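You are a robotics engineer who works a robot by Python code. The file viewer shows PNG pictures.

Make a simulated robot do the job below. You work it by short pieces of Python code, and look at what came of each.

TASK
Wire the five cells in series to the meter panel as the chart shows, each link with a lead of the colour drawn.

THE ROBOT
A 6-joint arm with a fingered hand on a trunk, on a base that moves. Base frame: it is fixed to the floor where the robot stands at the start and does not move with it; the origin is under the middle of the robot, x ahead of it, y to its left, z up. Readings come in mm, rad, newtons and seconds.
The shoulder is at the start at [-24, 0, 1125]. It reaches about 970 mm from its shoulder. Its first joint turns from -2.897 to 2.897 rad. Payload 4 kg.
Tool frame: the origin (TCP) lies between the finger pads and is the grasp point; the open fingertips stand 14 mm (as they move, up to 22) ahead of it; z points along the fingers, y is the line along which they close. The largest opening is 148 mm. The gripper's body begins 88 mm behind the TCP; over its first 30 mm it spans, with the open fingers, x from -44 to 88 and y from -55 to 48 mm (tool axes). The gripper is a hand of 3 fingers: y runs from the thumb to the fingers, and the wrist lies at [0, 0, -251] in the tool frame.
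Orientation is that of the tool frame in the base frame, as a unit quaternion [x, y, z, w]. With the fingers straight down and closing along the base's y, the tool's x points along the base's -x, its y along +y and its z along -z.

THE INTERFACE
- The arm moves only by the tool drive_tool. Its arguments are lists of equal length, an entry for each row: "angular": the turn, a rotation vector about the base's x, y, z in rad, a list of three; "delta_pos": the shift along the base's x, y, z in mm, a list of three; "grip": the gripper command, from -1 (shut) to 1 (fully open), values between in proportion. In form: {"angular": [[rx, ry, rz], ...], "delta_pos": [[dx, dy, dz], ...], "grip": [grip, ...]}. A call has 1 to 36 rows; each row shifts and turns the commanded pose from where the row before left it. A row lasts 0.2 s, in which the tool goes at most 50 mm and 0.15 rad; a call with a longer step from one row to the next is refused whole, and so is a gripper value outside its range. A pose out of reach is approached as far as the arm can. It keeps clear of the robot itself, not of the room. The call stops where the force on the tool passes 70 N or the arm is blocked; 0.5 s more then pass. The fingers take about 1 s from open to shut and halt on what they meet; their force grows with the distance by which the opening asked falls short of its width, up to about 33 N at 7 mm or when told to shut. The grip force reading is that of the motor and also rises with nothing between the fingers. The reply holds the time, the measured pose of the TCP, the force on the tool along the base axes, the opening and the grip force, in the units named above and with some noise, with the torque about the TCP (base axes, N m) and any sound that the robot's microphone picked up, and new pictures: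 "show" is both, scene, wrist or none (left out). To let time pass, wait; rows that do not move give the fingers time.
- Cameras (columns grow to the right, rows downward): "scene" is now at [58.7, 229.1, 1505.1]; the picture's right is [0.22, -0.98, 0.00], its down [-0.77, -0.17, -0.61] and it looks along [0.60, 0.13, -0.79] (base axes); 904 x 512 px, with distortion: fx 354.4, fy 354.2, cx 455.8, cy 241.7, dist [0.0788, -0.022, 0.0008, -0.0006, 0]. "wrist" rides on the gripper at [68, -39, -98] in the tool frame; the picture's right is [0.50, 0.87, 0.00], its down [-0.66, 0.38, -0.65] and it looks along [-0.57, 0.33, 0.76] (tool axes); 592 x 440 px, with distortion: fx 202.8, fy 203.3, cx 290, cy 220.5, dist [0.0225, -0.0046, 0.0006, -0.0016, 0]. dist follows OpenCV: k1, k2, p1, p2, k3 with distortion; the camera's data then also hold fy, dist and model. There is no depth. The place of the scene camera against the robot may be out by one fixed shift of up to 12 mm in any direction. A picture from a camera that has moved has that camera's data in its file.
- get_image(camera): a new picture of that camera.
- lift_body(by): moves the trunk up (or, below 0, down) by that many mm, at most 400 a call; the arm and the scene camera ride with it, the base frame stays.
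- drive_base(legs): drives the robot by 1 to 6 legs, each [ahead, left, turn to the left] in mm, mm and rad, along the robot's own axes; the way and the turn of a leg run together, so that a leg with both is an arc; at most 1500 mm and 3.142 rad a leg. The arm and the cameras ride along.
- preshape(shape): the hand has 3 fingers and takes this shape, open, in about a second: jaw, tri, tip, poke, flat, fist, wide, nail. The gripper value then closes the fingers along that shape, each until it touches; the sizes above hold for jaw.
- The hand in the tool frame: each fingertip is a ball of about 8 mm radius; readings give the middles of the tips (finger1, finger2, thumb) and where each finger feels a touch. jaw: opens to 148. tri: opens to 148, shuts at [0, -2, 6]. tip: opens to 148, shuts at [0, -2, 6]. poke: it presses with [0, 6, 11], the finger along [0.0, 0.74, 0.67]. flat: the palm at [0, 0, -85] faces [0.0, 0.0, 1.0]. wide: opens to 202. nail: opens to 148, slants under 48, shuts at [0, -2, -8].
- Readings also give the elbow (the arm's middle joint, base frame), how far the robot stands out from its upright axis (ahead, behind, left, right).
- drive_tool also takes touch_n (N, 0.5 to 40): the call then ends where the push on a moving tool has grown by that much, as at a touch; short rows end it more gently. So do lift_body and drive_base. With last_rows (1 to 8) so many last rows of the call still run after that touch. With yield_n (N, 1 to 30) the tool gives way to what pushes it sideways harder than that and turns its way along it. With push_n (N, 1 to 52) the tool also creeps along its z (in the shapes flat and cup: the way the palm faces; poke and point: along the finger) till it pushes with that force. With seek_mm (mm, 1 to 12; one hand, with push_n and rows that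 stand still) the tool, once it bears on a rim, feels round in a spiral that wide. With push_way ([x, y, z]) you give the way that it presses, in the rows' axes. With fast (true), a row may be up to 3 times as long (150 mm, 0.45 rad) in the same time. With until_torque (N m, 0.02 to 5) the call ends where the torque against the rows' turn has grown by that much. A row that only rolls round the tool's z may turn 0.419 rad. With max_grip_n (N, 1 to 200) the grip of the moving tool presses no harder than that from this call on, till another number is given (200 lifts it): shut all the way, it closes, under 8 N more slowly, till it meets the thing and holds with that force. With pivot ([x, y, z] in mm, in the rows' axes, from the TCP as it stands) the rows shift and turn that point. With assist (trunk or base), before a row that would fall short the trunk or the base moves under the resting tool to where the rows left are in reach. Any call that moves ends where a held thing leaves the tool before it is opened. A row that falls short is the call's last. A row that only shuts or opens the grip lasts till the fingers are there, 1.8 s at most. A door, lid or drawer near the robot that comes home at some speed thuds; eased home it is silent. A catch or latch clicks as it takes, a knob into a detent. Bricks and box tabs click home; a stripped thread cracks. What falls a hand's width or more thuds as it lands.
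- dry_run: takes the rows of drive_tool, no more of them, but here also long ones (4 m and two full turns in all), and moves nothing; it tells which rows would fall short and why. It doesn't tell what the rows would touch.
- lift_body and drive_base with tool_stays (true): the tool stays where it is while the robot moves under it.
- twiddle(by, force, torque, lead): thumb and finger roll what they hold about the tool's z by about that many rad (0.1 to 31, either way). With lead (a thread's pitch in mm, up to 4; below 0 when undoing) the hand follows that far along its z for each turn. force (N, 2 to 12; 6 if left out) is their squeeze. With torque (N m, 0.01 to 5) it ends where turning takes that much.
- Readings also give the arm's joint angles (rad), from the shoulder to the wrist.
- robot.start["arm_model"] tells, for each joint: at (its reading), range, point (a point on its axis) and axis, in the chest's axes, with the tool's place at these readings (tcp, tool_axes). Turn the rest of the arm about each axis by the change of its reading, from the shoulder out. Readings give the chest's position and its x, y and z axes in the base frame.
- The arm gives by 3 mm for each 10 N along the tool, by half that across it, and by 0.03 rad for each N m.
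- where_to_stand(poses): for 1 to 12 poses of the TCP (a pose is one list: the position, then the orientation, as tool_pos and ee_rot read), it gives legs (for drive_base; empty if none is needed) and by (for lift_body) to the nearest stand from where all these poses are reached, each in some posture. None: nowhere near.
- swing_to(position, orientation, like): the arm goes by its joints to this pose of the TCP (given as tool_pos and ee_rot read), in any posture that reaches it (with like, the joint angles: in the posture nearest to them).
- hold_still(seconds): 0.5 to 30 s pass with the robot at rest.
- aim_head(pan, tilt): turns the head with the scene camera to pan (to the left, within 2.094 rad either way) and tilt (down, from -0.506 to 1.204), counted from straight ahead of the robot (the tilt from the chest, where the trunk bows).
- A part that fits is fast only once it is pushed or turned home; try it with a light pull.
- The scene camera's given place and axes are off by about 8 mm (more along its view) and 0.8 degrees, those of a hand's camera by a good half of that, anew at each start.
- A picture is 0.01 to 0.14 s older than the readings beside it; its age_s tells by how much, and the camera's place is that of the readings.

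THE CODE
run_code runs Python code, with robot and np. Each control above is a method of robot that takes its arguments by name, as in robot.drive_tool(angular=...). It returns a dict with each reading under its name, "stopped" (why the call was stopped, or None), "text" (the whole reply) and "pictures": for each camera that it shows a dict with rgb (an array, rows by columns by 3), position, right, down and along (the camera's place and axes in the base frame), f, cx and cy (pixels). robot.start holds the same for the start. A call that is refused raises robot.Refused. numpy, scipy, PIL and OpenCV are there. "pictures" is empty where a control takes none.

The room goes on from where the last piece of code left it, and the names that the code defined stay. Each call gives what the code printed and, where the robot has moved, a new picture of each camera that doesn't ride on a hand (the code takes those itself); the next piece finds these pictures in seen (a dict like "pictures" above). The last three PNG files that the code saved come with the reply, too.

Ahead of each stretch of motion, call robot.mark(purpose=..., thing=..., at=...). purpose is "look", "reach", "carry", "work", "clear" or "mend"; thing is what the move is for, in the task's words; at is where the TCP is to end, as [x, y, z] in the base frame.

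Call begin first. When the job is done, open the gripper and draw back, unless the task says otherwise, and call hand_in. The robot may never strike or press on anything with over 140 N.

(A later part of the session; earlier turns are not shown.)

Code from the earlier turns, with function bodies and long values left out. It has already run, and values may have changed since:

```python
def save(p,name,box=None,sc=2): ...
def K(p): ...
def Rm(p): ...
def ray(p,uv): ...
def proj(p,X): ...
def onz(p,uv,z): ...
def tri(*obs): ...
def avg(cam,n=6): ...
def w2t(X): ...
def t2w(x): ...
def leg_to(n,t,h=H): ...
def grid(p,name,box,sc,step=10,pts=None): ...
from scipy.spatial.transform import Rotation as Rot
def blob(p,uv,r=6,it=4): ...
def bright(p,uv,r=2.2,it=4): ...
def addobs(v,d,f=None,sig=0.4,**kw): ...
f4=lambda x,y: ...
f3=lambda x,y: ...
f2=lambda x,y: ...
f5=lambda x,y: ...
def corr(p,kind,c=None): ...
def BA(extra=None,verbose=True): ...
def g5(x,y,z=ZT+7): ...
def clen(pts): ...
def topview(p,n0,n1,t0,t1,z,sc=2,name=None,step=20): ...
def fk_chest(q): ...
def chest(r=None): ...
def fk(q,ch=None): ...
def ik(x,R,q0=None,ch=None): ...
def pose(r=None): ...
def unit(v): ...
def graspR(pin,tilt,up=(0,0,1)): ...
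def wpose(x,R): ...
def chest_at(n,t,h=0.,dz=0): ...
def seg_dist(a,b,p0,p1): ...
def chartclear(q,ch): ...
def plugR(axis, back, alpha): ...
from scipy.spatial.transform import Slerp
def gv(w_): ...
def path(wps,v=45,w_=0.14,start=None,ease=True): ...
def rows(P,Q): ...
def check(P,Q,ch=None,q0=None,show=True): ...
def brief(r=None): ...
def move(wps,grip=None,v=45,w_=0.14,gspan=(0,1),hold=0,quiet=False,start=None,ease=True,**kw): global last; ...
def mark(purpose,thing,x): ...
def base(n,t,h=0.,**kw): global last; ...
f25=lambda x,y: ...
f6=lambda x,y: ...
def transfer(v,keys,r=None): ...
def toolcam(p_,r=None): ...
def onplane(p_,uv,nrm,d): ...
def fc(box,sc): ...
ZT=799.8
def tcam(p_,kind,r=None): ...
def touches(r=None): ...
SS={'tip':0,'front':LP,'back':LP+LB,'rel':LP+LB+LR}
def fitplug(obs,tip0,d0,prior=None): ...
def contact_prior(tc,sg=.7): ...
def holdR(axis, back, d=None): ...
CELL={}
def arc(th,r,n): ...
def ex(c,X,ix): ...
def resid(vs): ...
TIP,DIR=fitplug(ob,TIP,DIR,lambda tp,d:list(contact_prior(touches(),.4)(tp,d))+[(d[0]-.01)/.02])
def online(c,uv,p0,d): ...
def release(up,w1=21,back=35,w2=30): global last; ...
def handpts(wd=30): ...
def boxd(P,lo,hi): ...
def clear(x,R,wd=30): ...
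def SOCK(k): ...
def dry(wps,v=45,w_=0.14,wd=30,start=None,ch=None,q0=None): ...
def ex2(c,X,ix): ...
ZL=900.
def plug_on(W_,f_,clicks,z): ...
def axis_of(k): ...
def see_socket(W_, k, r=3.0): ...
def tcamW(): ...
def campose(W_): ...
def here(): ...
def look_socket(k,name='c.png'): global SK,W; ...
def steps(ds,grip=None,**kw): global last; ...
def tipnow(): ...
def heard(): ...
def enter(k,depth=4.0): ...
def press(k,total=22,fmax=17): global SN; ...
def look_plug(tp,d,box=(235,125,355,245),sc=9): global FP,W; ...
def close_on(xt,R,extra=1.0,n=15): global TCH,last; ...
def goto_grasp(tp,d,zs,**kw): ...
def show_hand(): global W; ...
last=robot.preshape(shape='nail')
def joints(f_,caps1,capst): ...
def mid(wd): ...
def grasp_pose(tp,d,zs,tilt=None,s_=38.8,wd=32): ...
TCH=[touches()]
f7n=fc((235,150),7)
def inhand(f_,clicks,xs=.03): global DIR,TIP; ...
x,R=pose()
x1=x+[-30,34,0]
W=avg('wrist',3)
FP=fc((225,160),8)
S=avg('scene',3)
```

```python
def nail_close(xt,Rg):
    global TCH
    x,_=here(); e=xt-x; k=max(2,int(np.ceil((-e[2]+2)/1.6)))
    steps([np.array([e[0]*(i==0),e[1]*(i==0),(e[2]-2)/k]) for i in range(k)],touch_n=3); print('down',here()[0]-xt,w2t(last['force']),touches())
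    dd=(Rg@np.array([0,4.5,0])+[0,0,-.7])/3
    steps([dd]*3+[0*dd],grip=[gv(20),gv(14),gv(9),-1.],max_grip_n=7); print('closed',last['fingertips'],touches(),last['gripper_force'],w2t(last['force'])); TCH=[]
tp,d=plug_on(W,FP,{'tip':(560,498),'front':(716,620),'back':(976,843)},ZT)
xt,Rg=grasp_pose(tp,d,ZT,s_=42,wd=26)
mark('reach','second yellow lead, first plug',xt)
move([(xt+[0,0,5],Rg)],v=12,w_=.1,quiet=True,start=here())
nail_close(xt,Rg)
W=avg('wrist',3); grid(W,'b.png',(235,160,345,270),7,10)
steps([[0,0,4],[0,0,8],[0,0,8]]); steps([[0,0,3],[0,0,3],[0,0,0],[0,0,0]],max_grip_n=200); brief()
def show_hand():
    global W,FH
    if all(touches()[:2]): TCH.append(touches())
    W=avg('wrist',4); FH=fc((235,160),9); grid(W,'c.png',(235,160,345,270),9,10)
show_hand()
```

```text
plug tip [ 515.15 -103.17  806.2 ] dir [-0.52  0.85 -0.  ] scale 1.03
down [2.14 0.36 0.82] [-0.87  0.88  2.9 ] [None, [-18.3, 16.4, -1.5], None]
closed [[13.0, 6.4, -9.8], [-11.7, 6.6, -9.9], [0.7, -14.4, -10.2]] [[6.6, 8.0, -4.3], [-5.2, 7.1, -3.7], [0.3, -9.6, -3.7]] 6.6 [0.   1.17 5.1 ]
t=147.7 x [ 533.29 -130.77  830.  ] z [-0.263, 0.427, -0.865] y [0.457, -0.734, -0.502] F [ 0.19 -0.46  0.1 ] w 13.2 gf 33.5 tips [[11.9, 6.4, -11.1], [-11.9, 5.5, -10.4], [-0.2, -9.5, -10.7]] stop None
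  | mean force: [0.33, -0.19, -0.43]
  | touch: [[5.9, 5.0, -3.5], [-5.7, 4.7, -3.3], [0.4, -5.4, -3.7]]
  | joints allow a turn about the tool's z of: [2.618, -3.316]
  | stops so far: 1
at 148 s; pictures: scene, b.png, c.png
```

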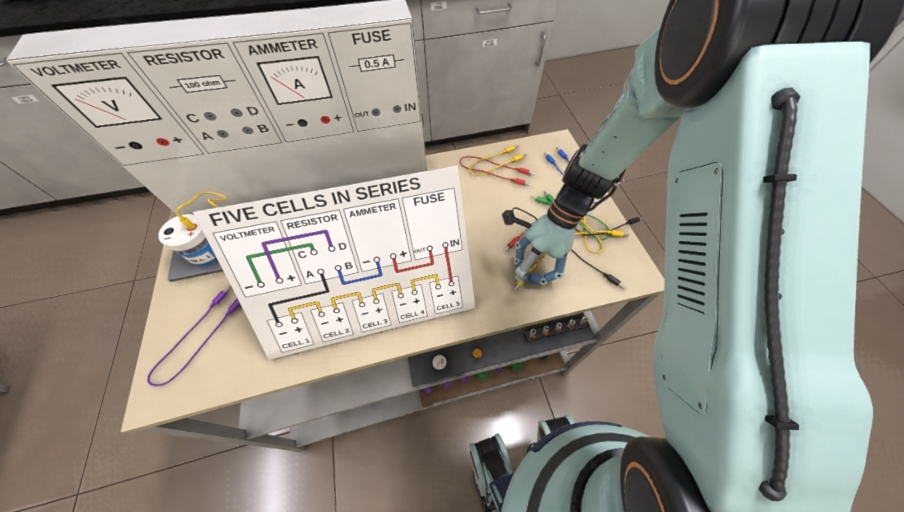

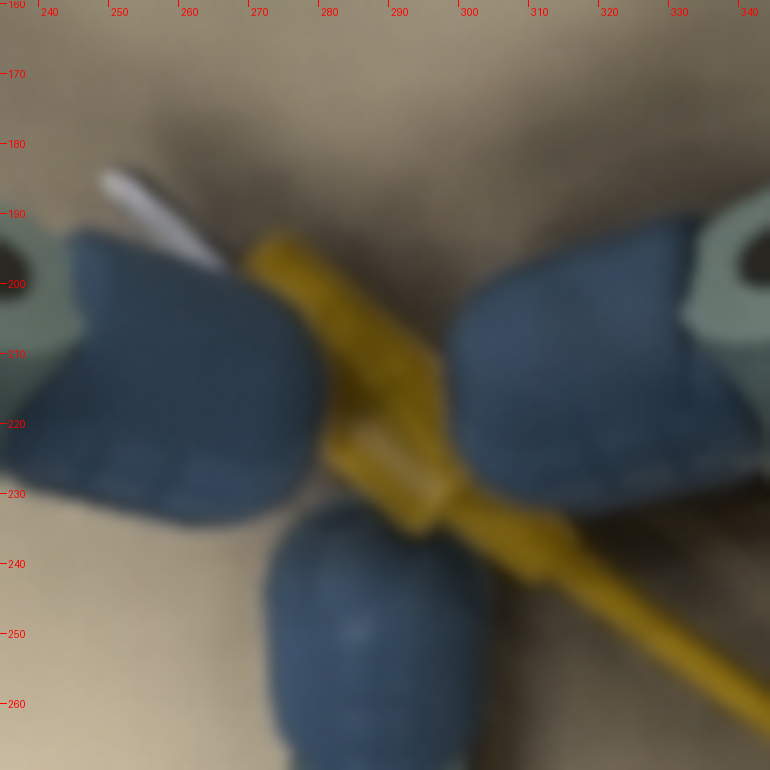

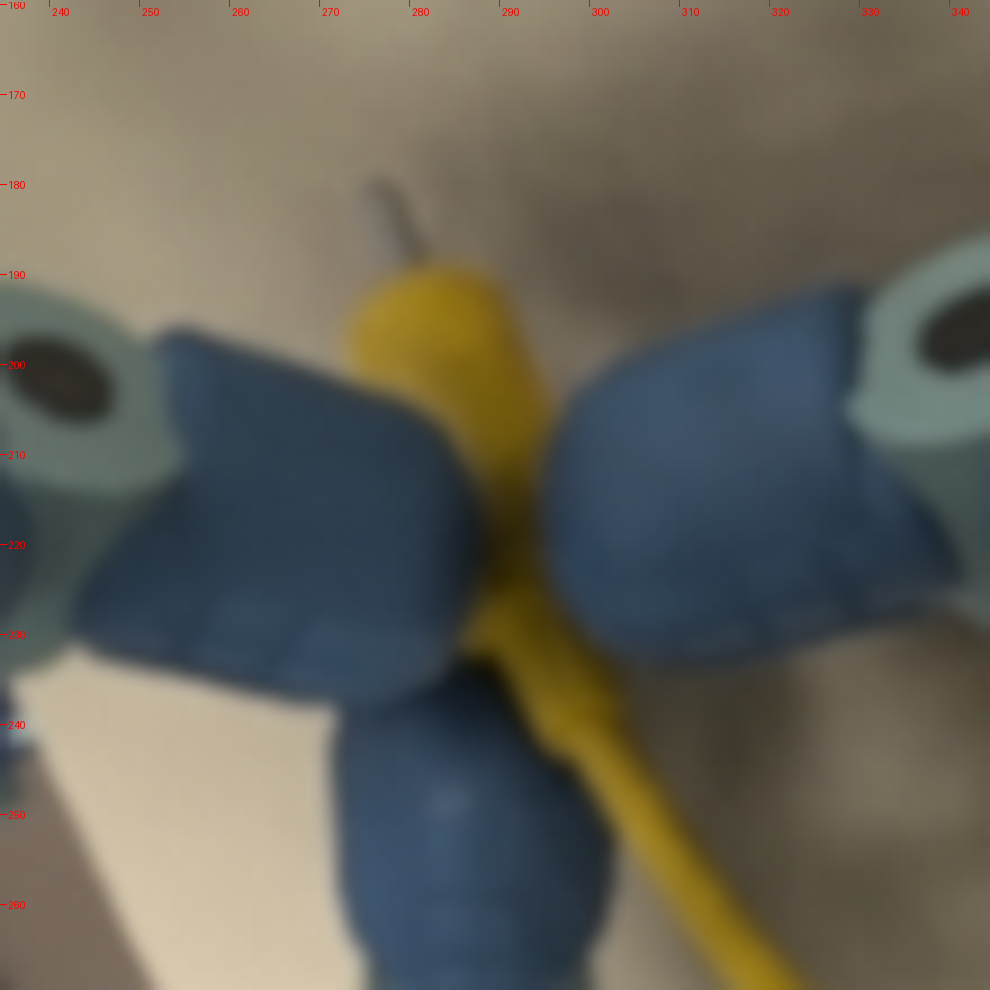

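```python
inhand(FH,{'tip':(378,183),'front':(425,320),'rel':(578,737)})
S=avg('scene',4); TS=tcam(S,'s'); u=proj(TS,TIP)[0]; box=(int(u[0])-30,int(u[1])-45,int(u[0])+50,int(u[1])+20)
grid(S,'a.png',box,11,10,proj(TS,np.array([TIP-DIR*s_ for s_ in SS.values()])))
grid(W,'c.png',(235,160,345,270),9,10,proj(tcamW(),np.array([TIP-DIR*s_ for s_ in SS.values()])))
```

```text
tip [  1.67 -11.47  31.59] dir [0.041, -0.346, 0.937] alpha 20.4 res [-0.2  0.3  0.4  0.3  0.1 -0.5  0.   0.1  1.1  1.4] sd [0.49 0.38 0.69]
side contacts s=38.5, below equator 3.2; thumb knuckle front at s=30.6
at 148 s; pictures: a.png, c.png
```

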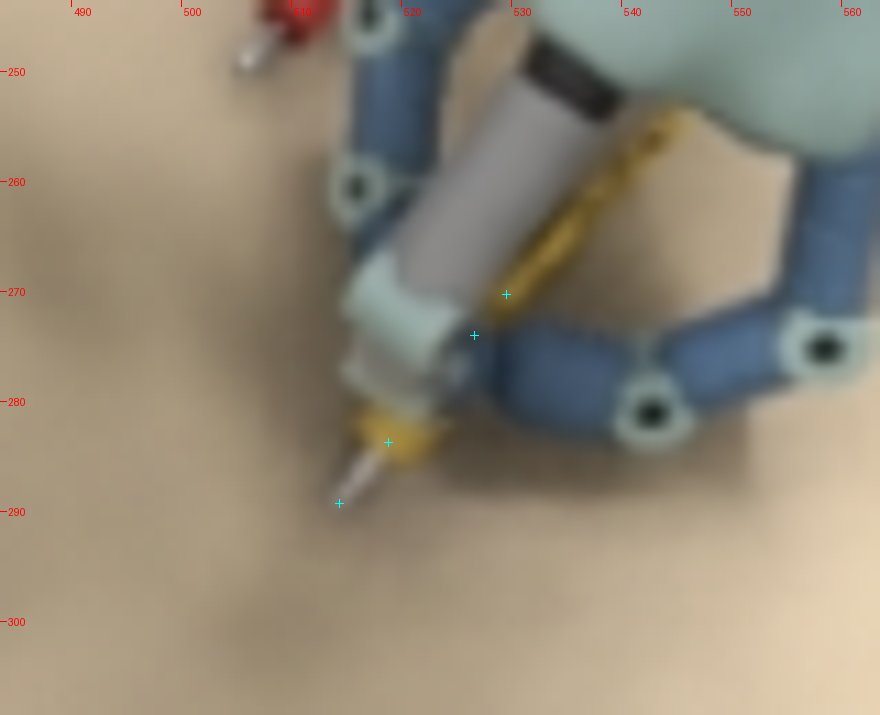

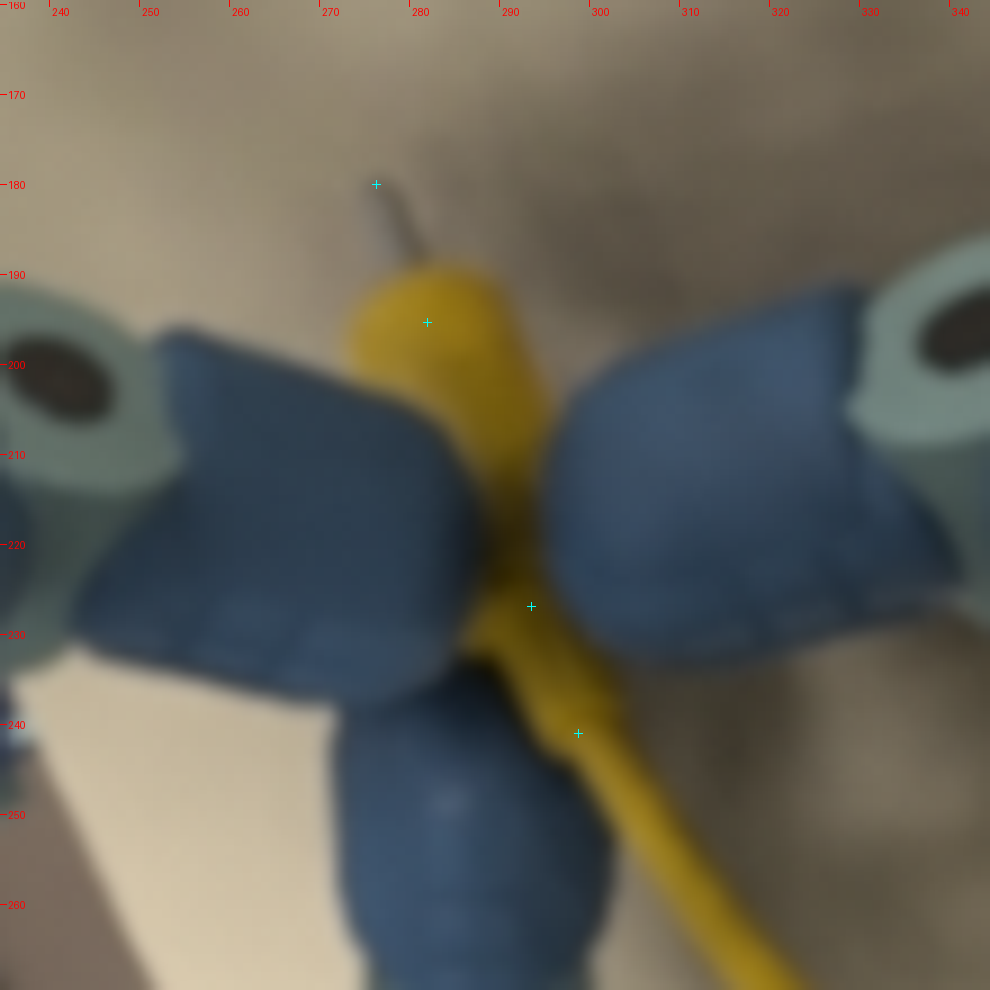

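```python
def handpts(wd=30):
    P=[];Rt=wd/2+8
    for az in (30,150,270):
        r=np.array([np.cos(np.radians(az)),np.sin(np.radians(az)),0])
        for R_,z_,rad in ((Rt,-9,8.5),(Rt+20,-16.5,9.5),(Rt*.7+44,-44,11),(38,-85,12),(42,-100,16)): P.append([*(r*R_+[0,0,z_]),rad])
    a=np.array([-.57,.33,.76]); c=np.array([68,-39,-97.])
    P+=[[*(c-a*14),23],[55,-32,-135,10],[0,0,-110,42],[0,0,-150,38],[0,0,-190,38],[0,0,-251,46]]
    return np.array(P)
Ri=holdR((0,0,-1),(-.7,.7,0)); x,R=pose()
print(clear(CELL['2+']-[0,0,17]-Ri@TIP,Ri,8))
Rh=Slerp([0,1],Rot.from_matrix([R,Ri]))([.15,.4]).as_matrix()
wp=[((560,-165,900),Rh[0]),((610,-200,1030),Rh[1])]
o=dry(wp,v=22,wd=8)
mark('carry','second yellow lead out of the pile',wp[-1][0])
move(wp,v=22,w_=.1)
S=avg('scene',2);W=avg('wrist',2); grid(S,'a.png',(460,100,680,300),5,10); save(W,'b.png',None,2)
```

```text
{'panel': (68, 2), 'chart': (48, 18), 'table': (112, 11), 'lids': (12, 11), 'plugs': (17, 11)}
rows 12 ikerr 0.0 maxdq 0.04 chart fore/hand 225 153 q min [0.29, 0.3, 1.77, 0.17, 0.86, 0.28] max [0.31, 0.69, 1.95, 0.5, 1.08, 0.49] end [0.29, 0.3, 1.77, 0.17, 1.08, 0.49]
{'panel': (253, 15, 12), 'chart': (67, 15, 0), 'table': (26, 5, 0), 'lids': (188, 15, 0), 'plugs': (523, 15, 0)}
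every row is in reach
t=150.5 x [ 610.03 -199.23 1030.  ] z [-0.094, 0.139, -0.986] y [0.633, -0.756, -0.167] F [ 0.03 -0.14 -0.7 ] w 12.3 gf 33.1 tips [[11.9, 6.4, -11.1], [-11.9, 5.5, -10.4], [-0.2, -9.5, -10.7]] stop None
  | touch: [[5.7, 4.7, -3.3], [-5.0, 3.9, -3.6], [1.7, -5.4, -4.4]]
  | joints allow a turn about the tool's z of: [2.443, -3.491]
  | stops so far: 1
at 151 s; pictures: scene, a.png, b.png
```

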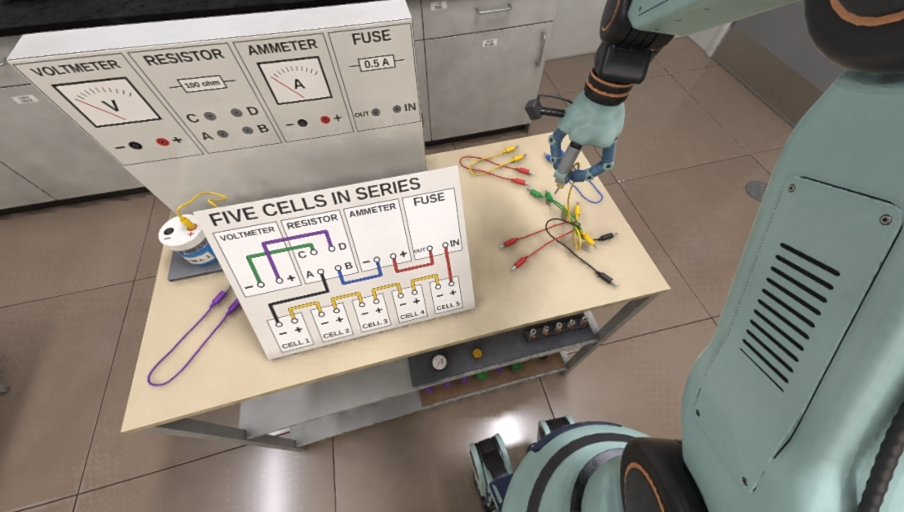

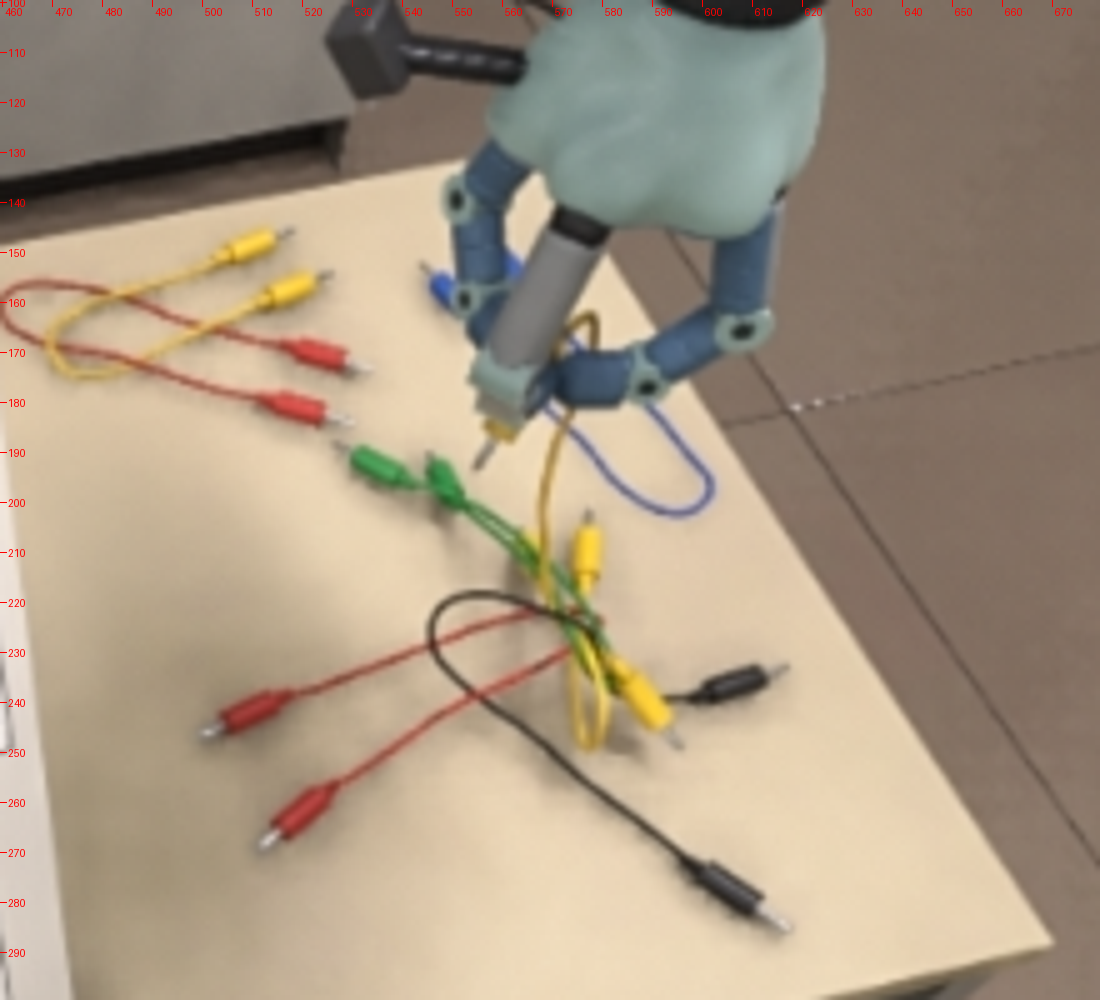

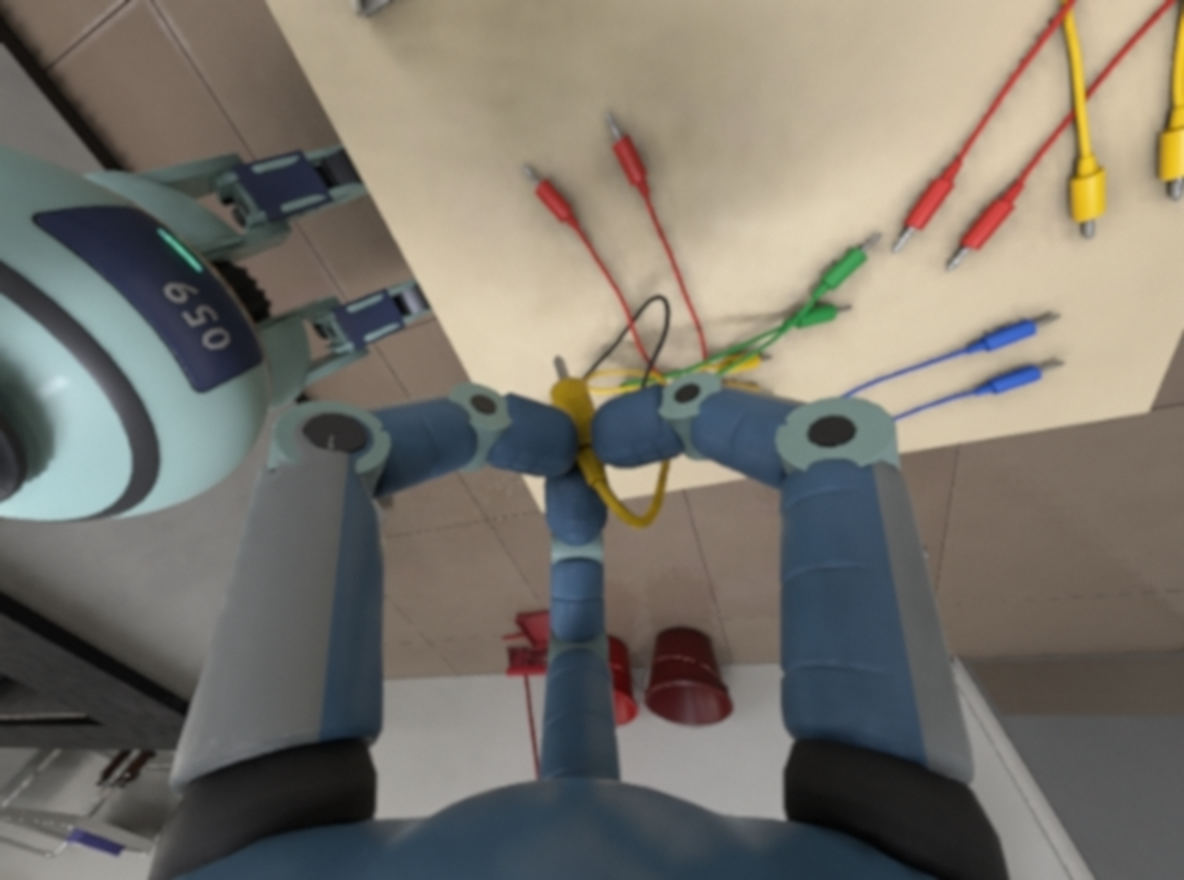

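```python
x,R=pose(); Rh=Slerp([0,1],Rot.from_matrix([R,Ri]))([.4]).as_matrix()
move([((612,-205,1100),Rh[0])],v=16,w_=.1,hold=2,quiet=True)
S=avg('scene',2);W=avg('wrist',2); grid(S,'a.png',(460,100,680,300),5,10); save(W,'b.png',(200,60,460,280),4)
```

```text
at 153 s; pictures: scene, a.png, b.png
```

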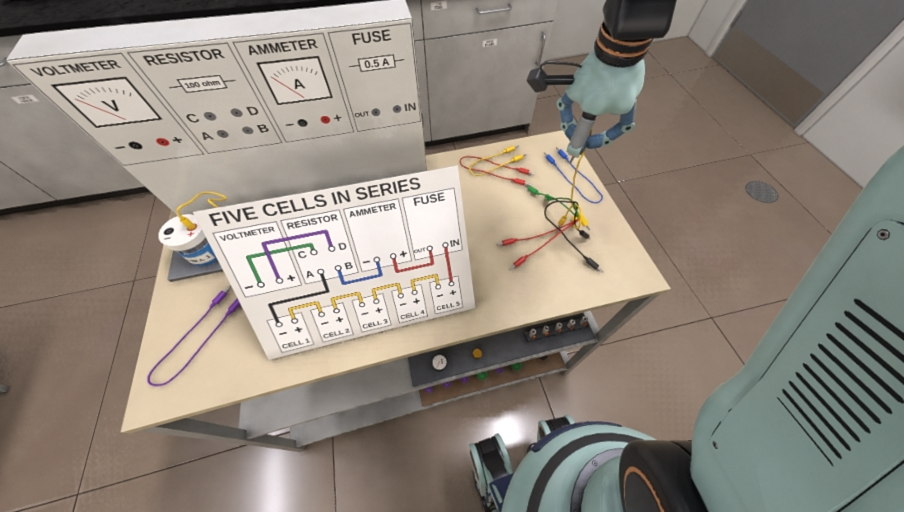

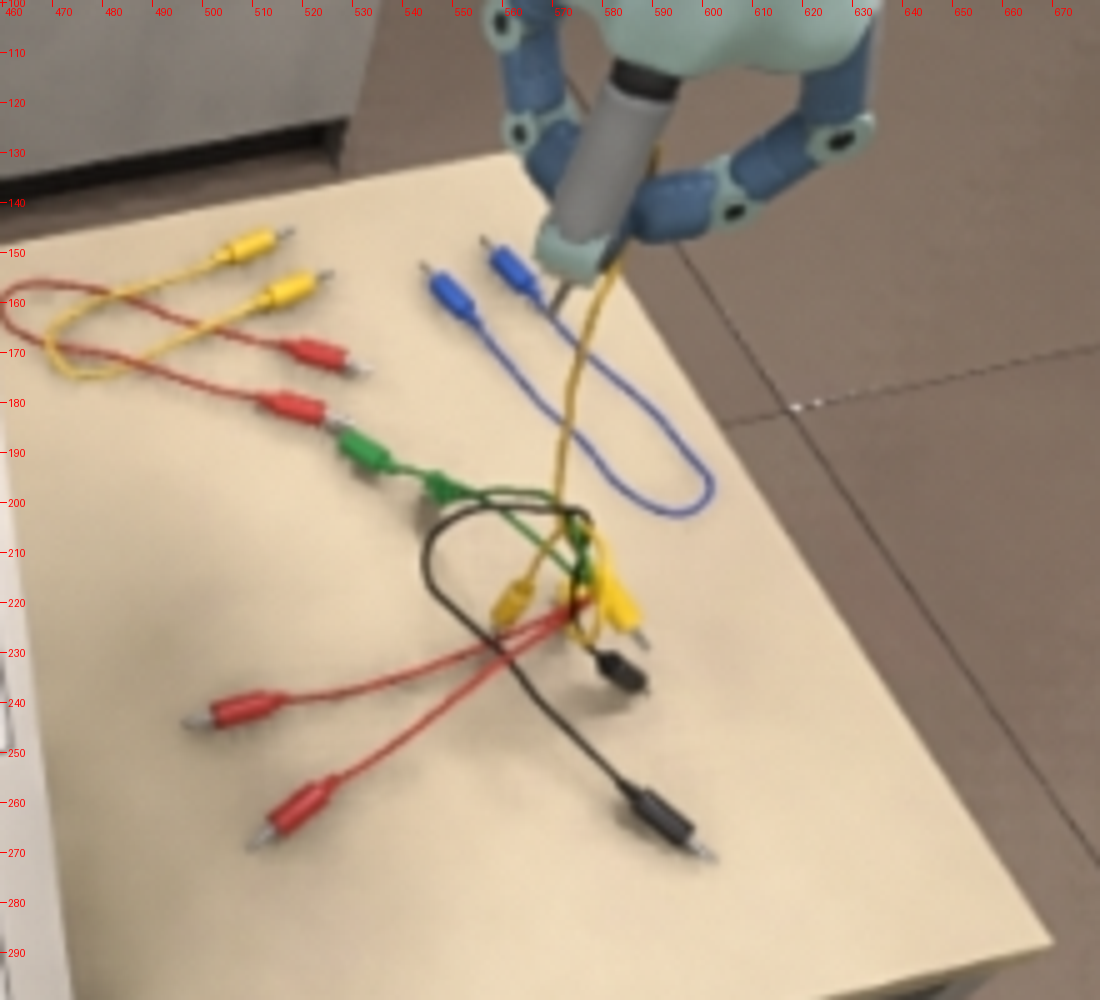

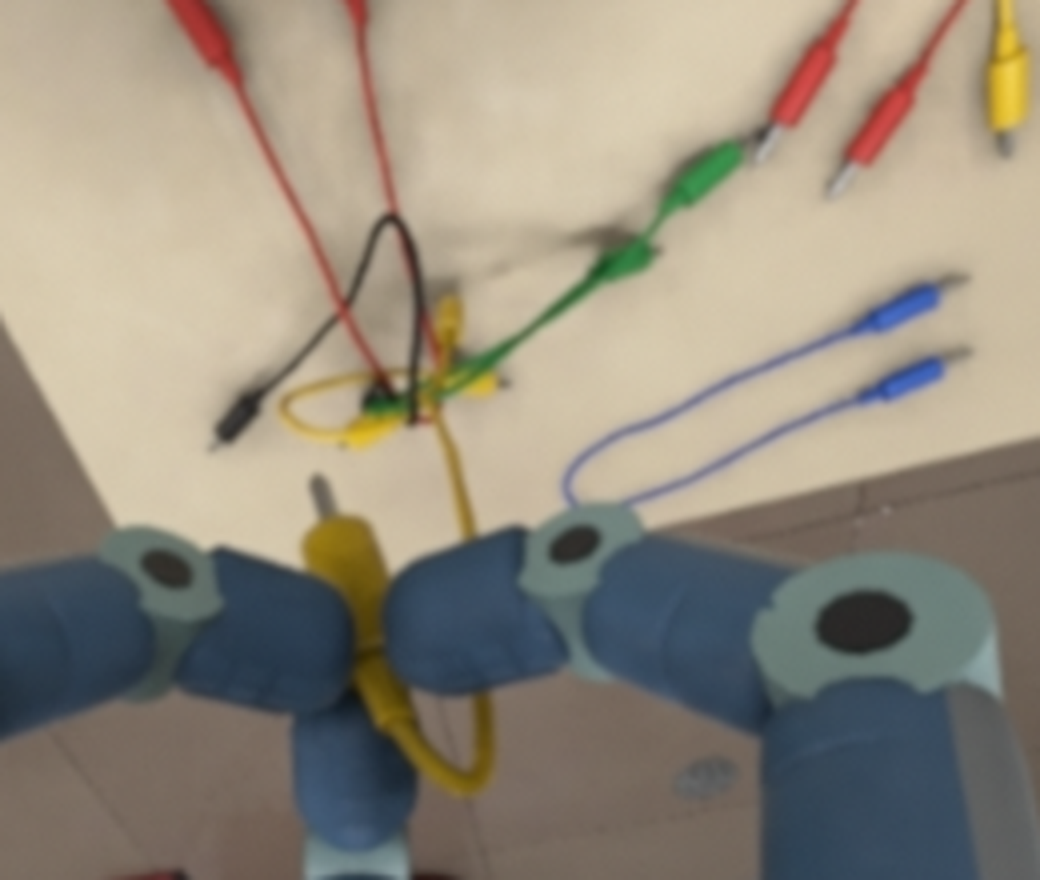

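```python
mark('work','second yellow lead, shake free of the other leads',pose()[0]+[0,0,20])
steps([[0,0,45],[0,0,-45],[0,0,48],[0,0,-45],[0,0,48],[0,0,-45],[0,0,48],[0,0,-35],[0,0,0],[0,0,0]],fast=True); brief()
S=avg('scene',2);W=avg('wrist',2); grid(S,'a.png',(460,100,680,300),5,10); save(W,'b.png',(200,60,460,280),4)
```

```text
t=154.8 x [ 609.98 -207.03 1118.3 ] z [0.041, -0.019, -0.999] y [0.704, -0.709, 0.042] F [-0.04 -0.45  0.6 ] w 12.1 gf 33.0 tips [[13.4, 4.9, -9.8], [-10.9, 6.2, -9.7], [-0.2, -9.5, -10.7]] stop None
  | mean force: [0.33, 0.1, -0.71]
  | touch: [[6.2, 5.7, -3.9], [-5.0, 4.6, -4.3], [1.3, -5.0, -3.9]]
  | joints allow a turn about the tool's z of: [2.443, -3.491]
  | stops so far: 1
at 155 s; pictures: scene, a.png, b.png
```

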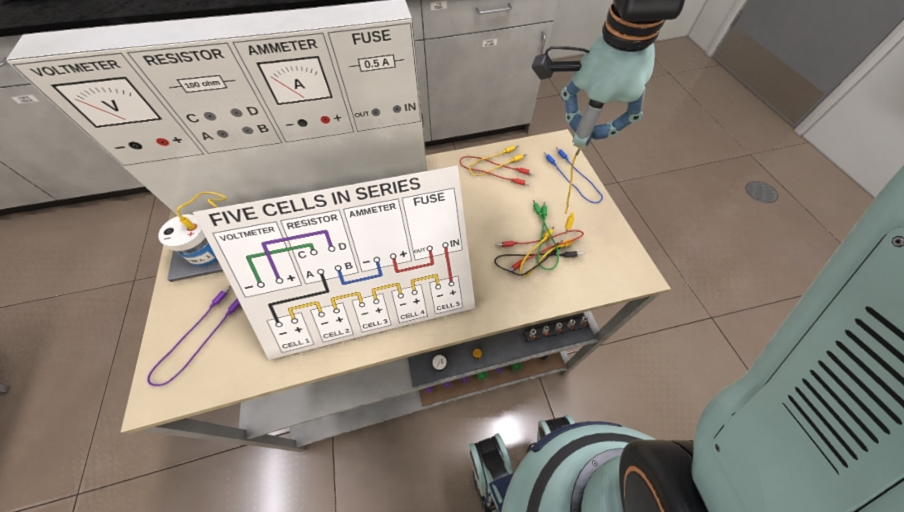

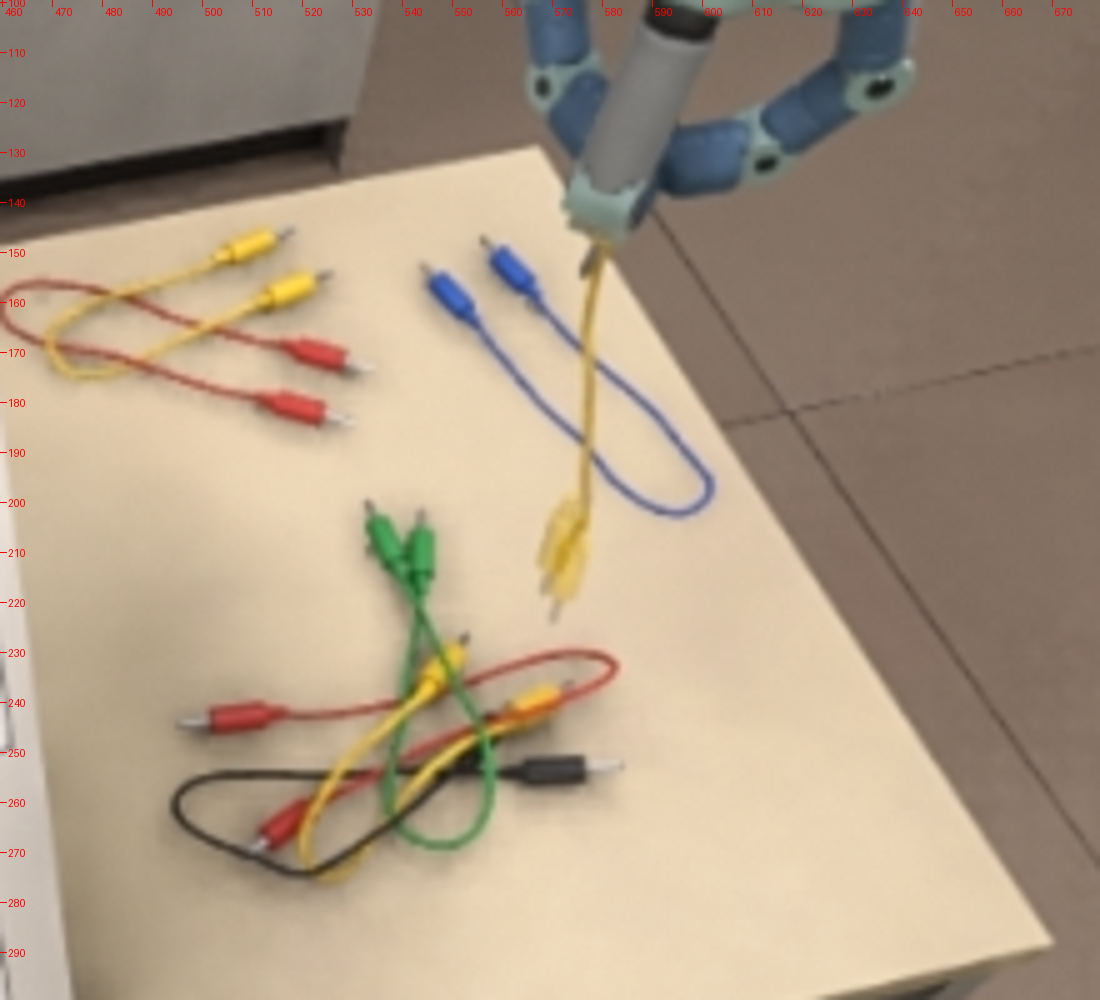

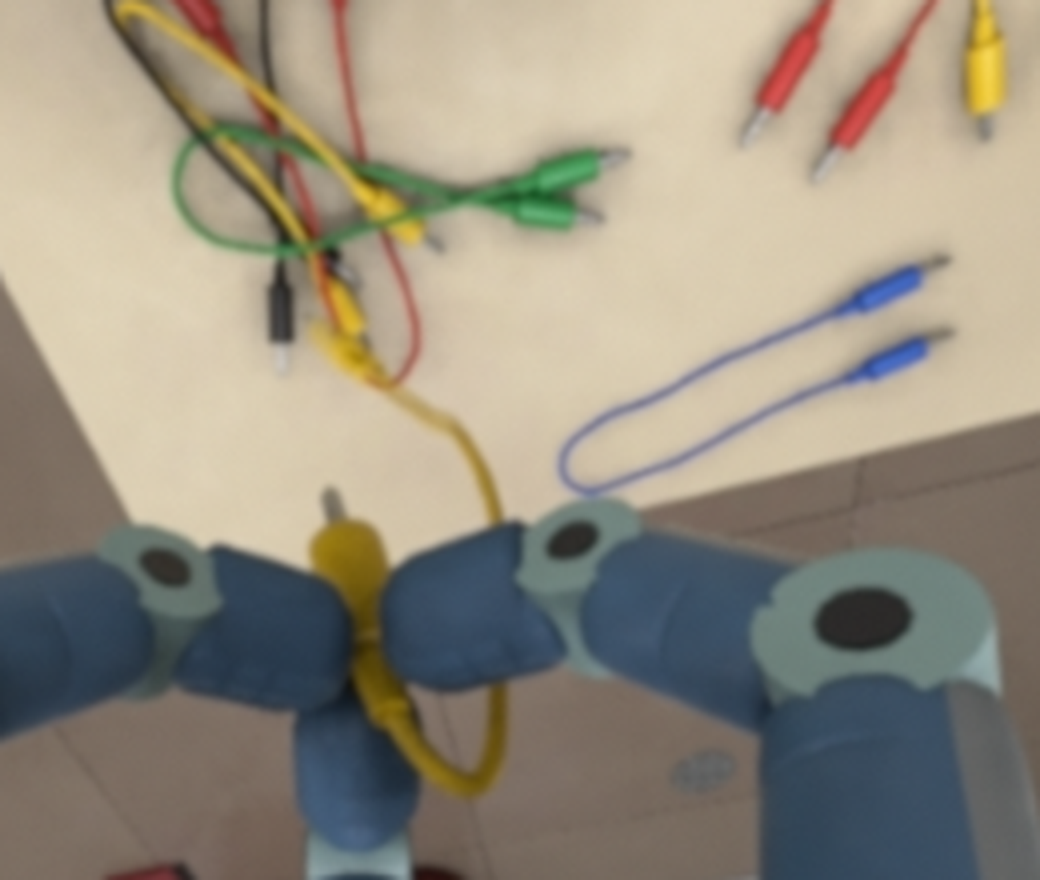

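```python
TCH=[touches()]; f4b=fc((200,60),4)
inhand(f4b,{'tip':(330,490),'front':(349,548),'rel':(394,713)},xs=.05)
Ri=holdR((0,0,-1),(-.7,.7,0))
wp=[((755,-195,1178),Ri)]
o=dry(wp,v=25,wd=8)
mark('carry','second yellow lead to cell 2 +',(755,195,1178))
move(wp,v=25,w_=.1,quiet=True)
base(181,290)
W=avg('wrist',4);S=avg('scene',4); save(W,'b.png',None,2.2); grid(S,'a.png',(420,20,620,220),5,10)
```

```text
tip [ 0.84 -6.45 34.16] dir [-0.001, -0.228, 0.974] alpha 13.2 res [ 0.4  0.3 -0.8 -0.8  0.3  0.2  0.  -0.1  0.9 -0. ] sd [0.51 0.4  0.74]
side contacts s=39.9, below equator 2.6; thumb knuckle front at s=35.8
rows 8 ikerr 0.0 maxdq 0.09 chart fore/hand 365 243 q min [0.1, 0.1, 1.23, -0.14, 1.09, 0.54] max [0.24, 0.36, 1.78, 0.03, 1.24, 0.72] end [0.1, 0.36, 1.23, -0.14, 1.24, 0.72]
{'panel': (163, 15, 8), 'chart': (171, 15, 0), 'table': (318, 10, 0), 'lids': (341, 11, 5), 'plugs': (588, 15, 7)}
every row is in reach
t=164.5 x [ 756.27  199.95 1177.4 ] z [0.159, -0.161, -0.974] y [0.687, -0.691, 0.226] F [ 0.7   0.39 -0.4 ] w 12.1 gf 33.2 tips [[12.8, 4.8, -10.0], [-11.4, 5.0, -9.6], [-0.5, -11.2, -11.2]] stop None
  | touch: [[7.1, 5.1, -3.8], [-5.1, 5.3, -3.7], [1.3, -4.7, -3.7]]
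  | stops so far: 1
base [184.84 294.78   0.  ] 0.0 [634.0, 278.0, 349.0, 260.0]
at 165 s; pictures: scene, b.png, a.png
```

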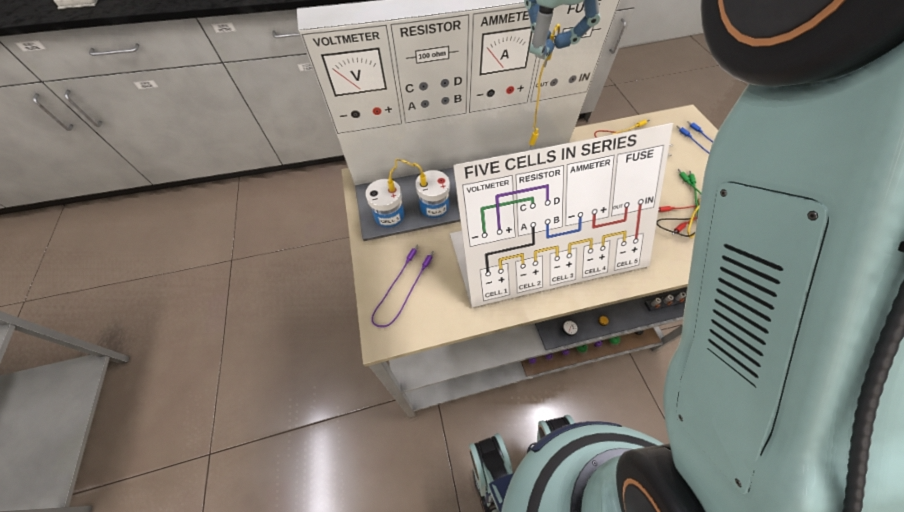

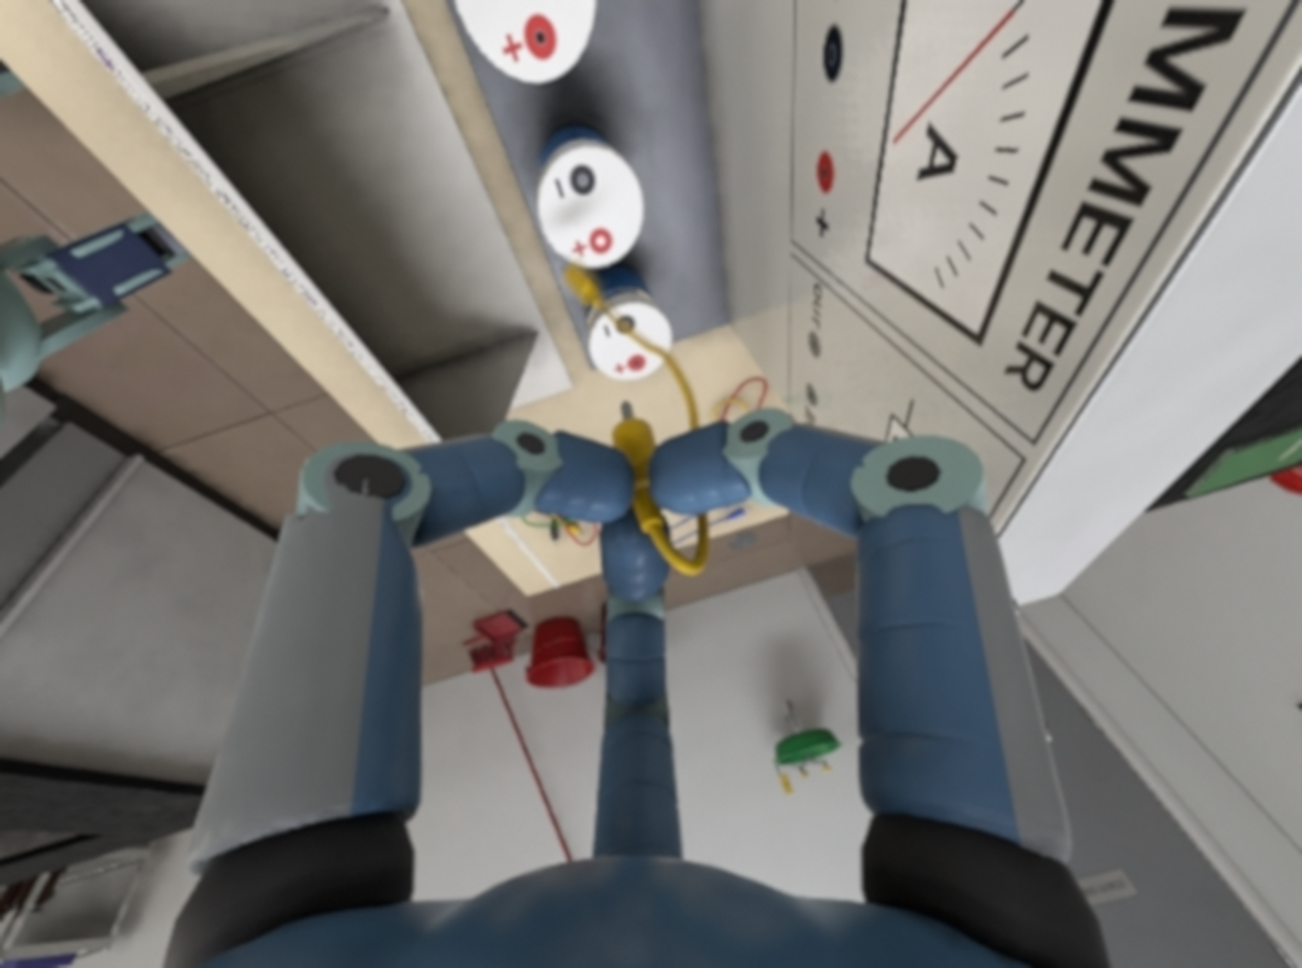

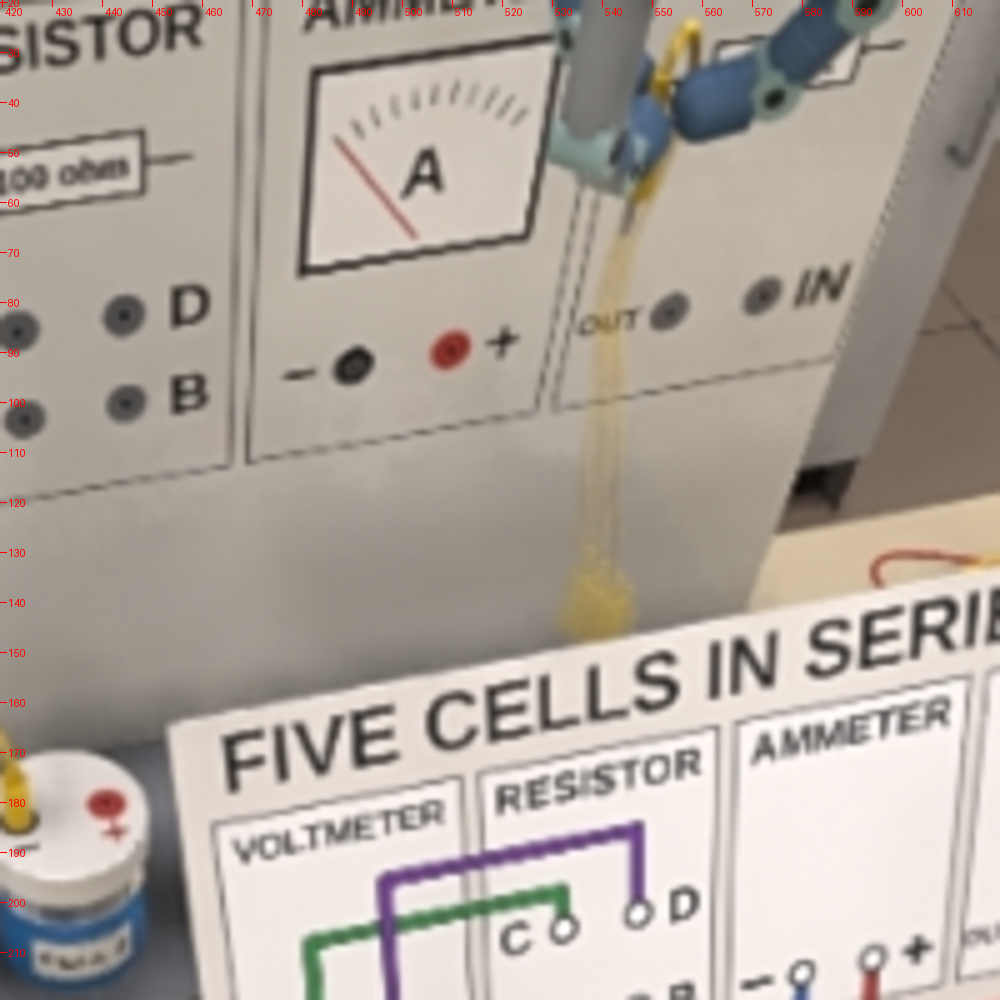

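```python
last=robot.hold_still(seconds=4)
W=avg('wrist',10);S=avg('scene',10); grid(W,'b.png',(220,70,340,210),7,10); grid(S,'a.png',(510,110,570,160),12,10)
```

```text
at 172 s; pictures: scene, b.png, a.png
```

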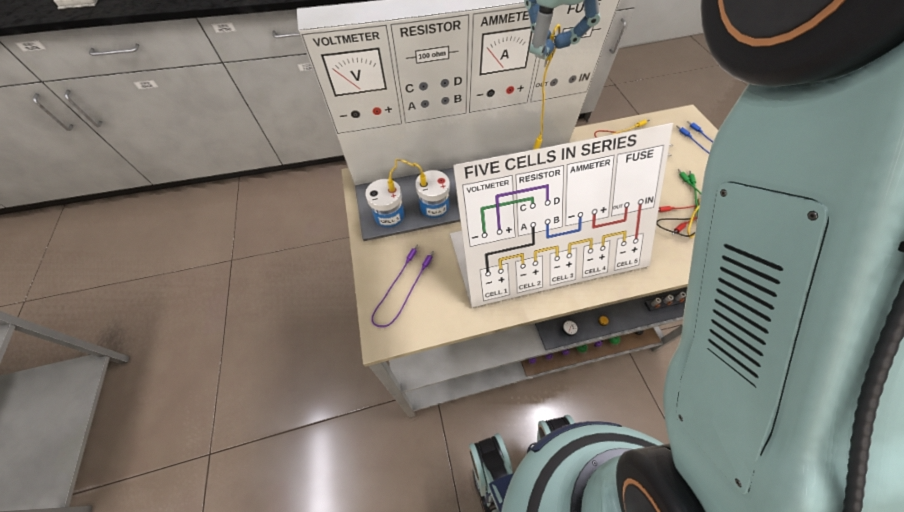

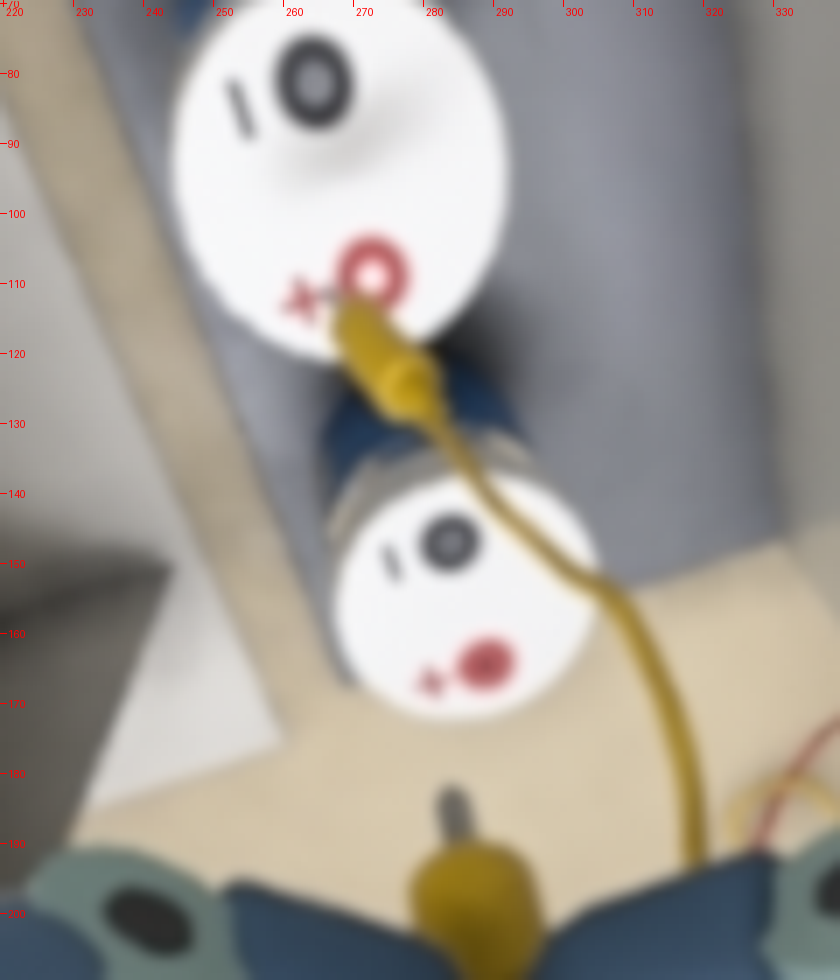

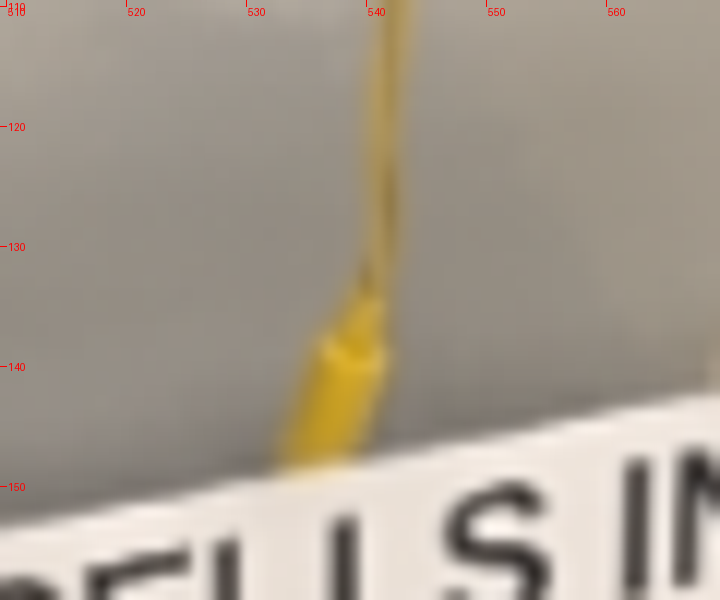

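```python
def hang(W_,uw,S_,us,utip):
    cw=corr(W_,'w'); X,e=tri((cw,uw),(corr(S_,'s'),us)); b=w2t(X); o,v=ray(cw,utip); o=w2t(o);v=w2t(v)
    bb=(o-b)@v; disc=bb*bb-((o-b)@(o-b)-42**2); tp=o+v*(-bb+np.sqrt(max(disc,0))); print('back',b,e,'tip',tp,'from TCP',tp-campose(W_)[0]); return tp-campose(W_)[0]
off=hang(W,fc((220,70),7)(408,383),S,fc((510,110),12)(355,350),fc((220,70),7)(335,292))
def lay_path(bt,off,xend,R,slack=4,nmid=None):
    x0=bt-off; r0=np.hypot(off[1],off[2]); th0=np.degrees(np.arctan2(-off[1],-off[2])); e=xend-bt; r1=np.hypot(e[1],e[2]); th1=np.degrees(np.arctan2(e[1],e[2]))
    wp=[(x0+[0,0,7],R)]
    for f in (0.02,.2,.4,.6,.8):
        th=np.radians(th0+(th1-th0)*f); r=(r0-slack)+(r1-r0+slack)*f**2
        wp.append((np.array([x0[0]+(xend[0]-x0[0])*f,bt[1]+r*np.sin(th),bt[2]+r*np.cos(th)]),R))
    print('r0 %.0f r1 %.0f th %.0f %.0f'%(r0,r1,th0,th1)); return wp+[(xend,R)]
xpre=CELL['2+']+[0,0,11]-Ri@TIP
wp=lay_path(np.array([765,151,ZL]),off,xpre,Ri)
o=dry(wp,v=15,wd=8)
```

```text
back [771.19 166.86 972.59] [1.1, 1.1] tip [763.25 173.83 931.94] from TCP [   7.76  -26.96 -244.95]
r0 246 r1 235 th 6 79
rows 25 ikerr 0.0 maxdq 0.04 chart fore/hand 151 91 q min [-0.23, 0.36, 1.23, -0.31, 0.83, 0.69] max [0.14, 0.64, 1.45, -0.13, 1.24, 1.21] end [-0.23, 0.64, 1.45, -0.31, 0.83, 1.21]
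{'panel': (63, 2, 24), 'chart': (55, 17, 23), 'table': (143, 10, 25), 'lids': (43, 10, 25), 'plugs': (22, 11, 25)}
every row is in reach
at 172 s; pictures: scene
```

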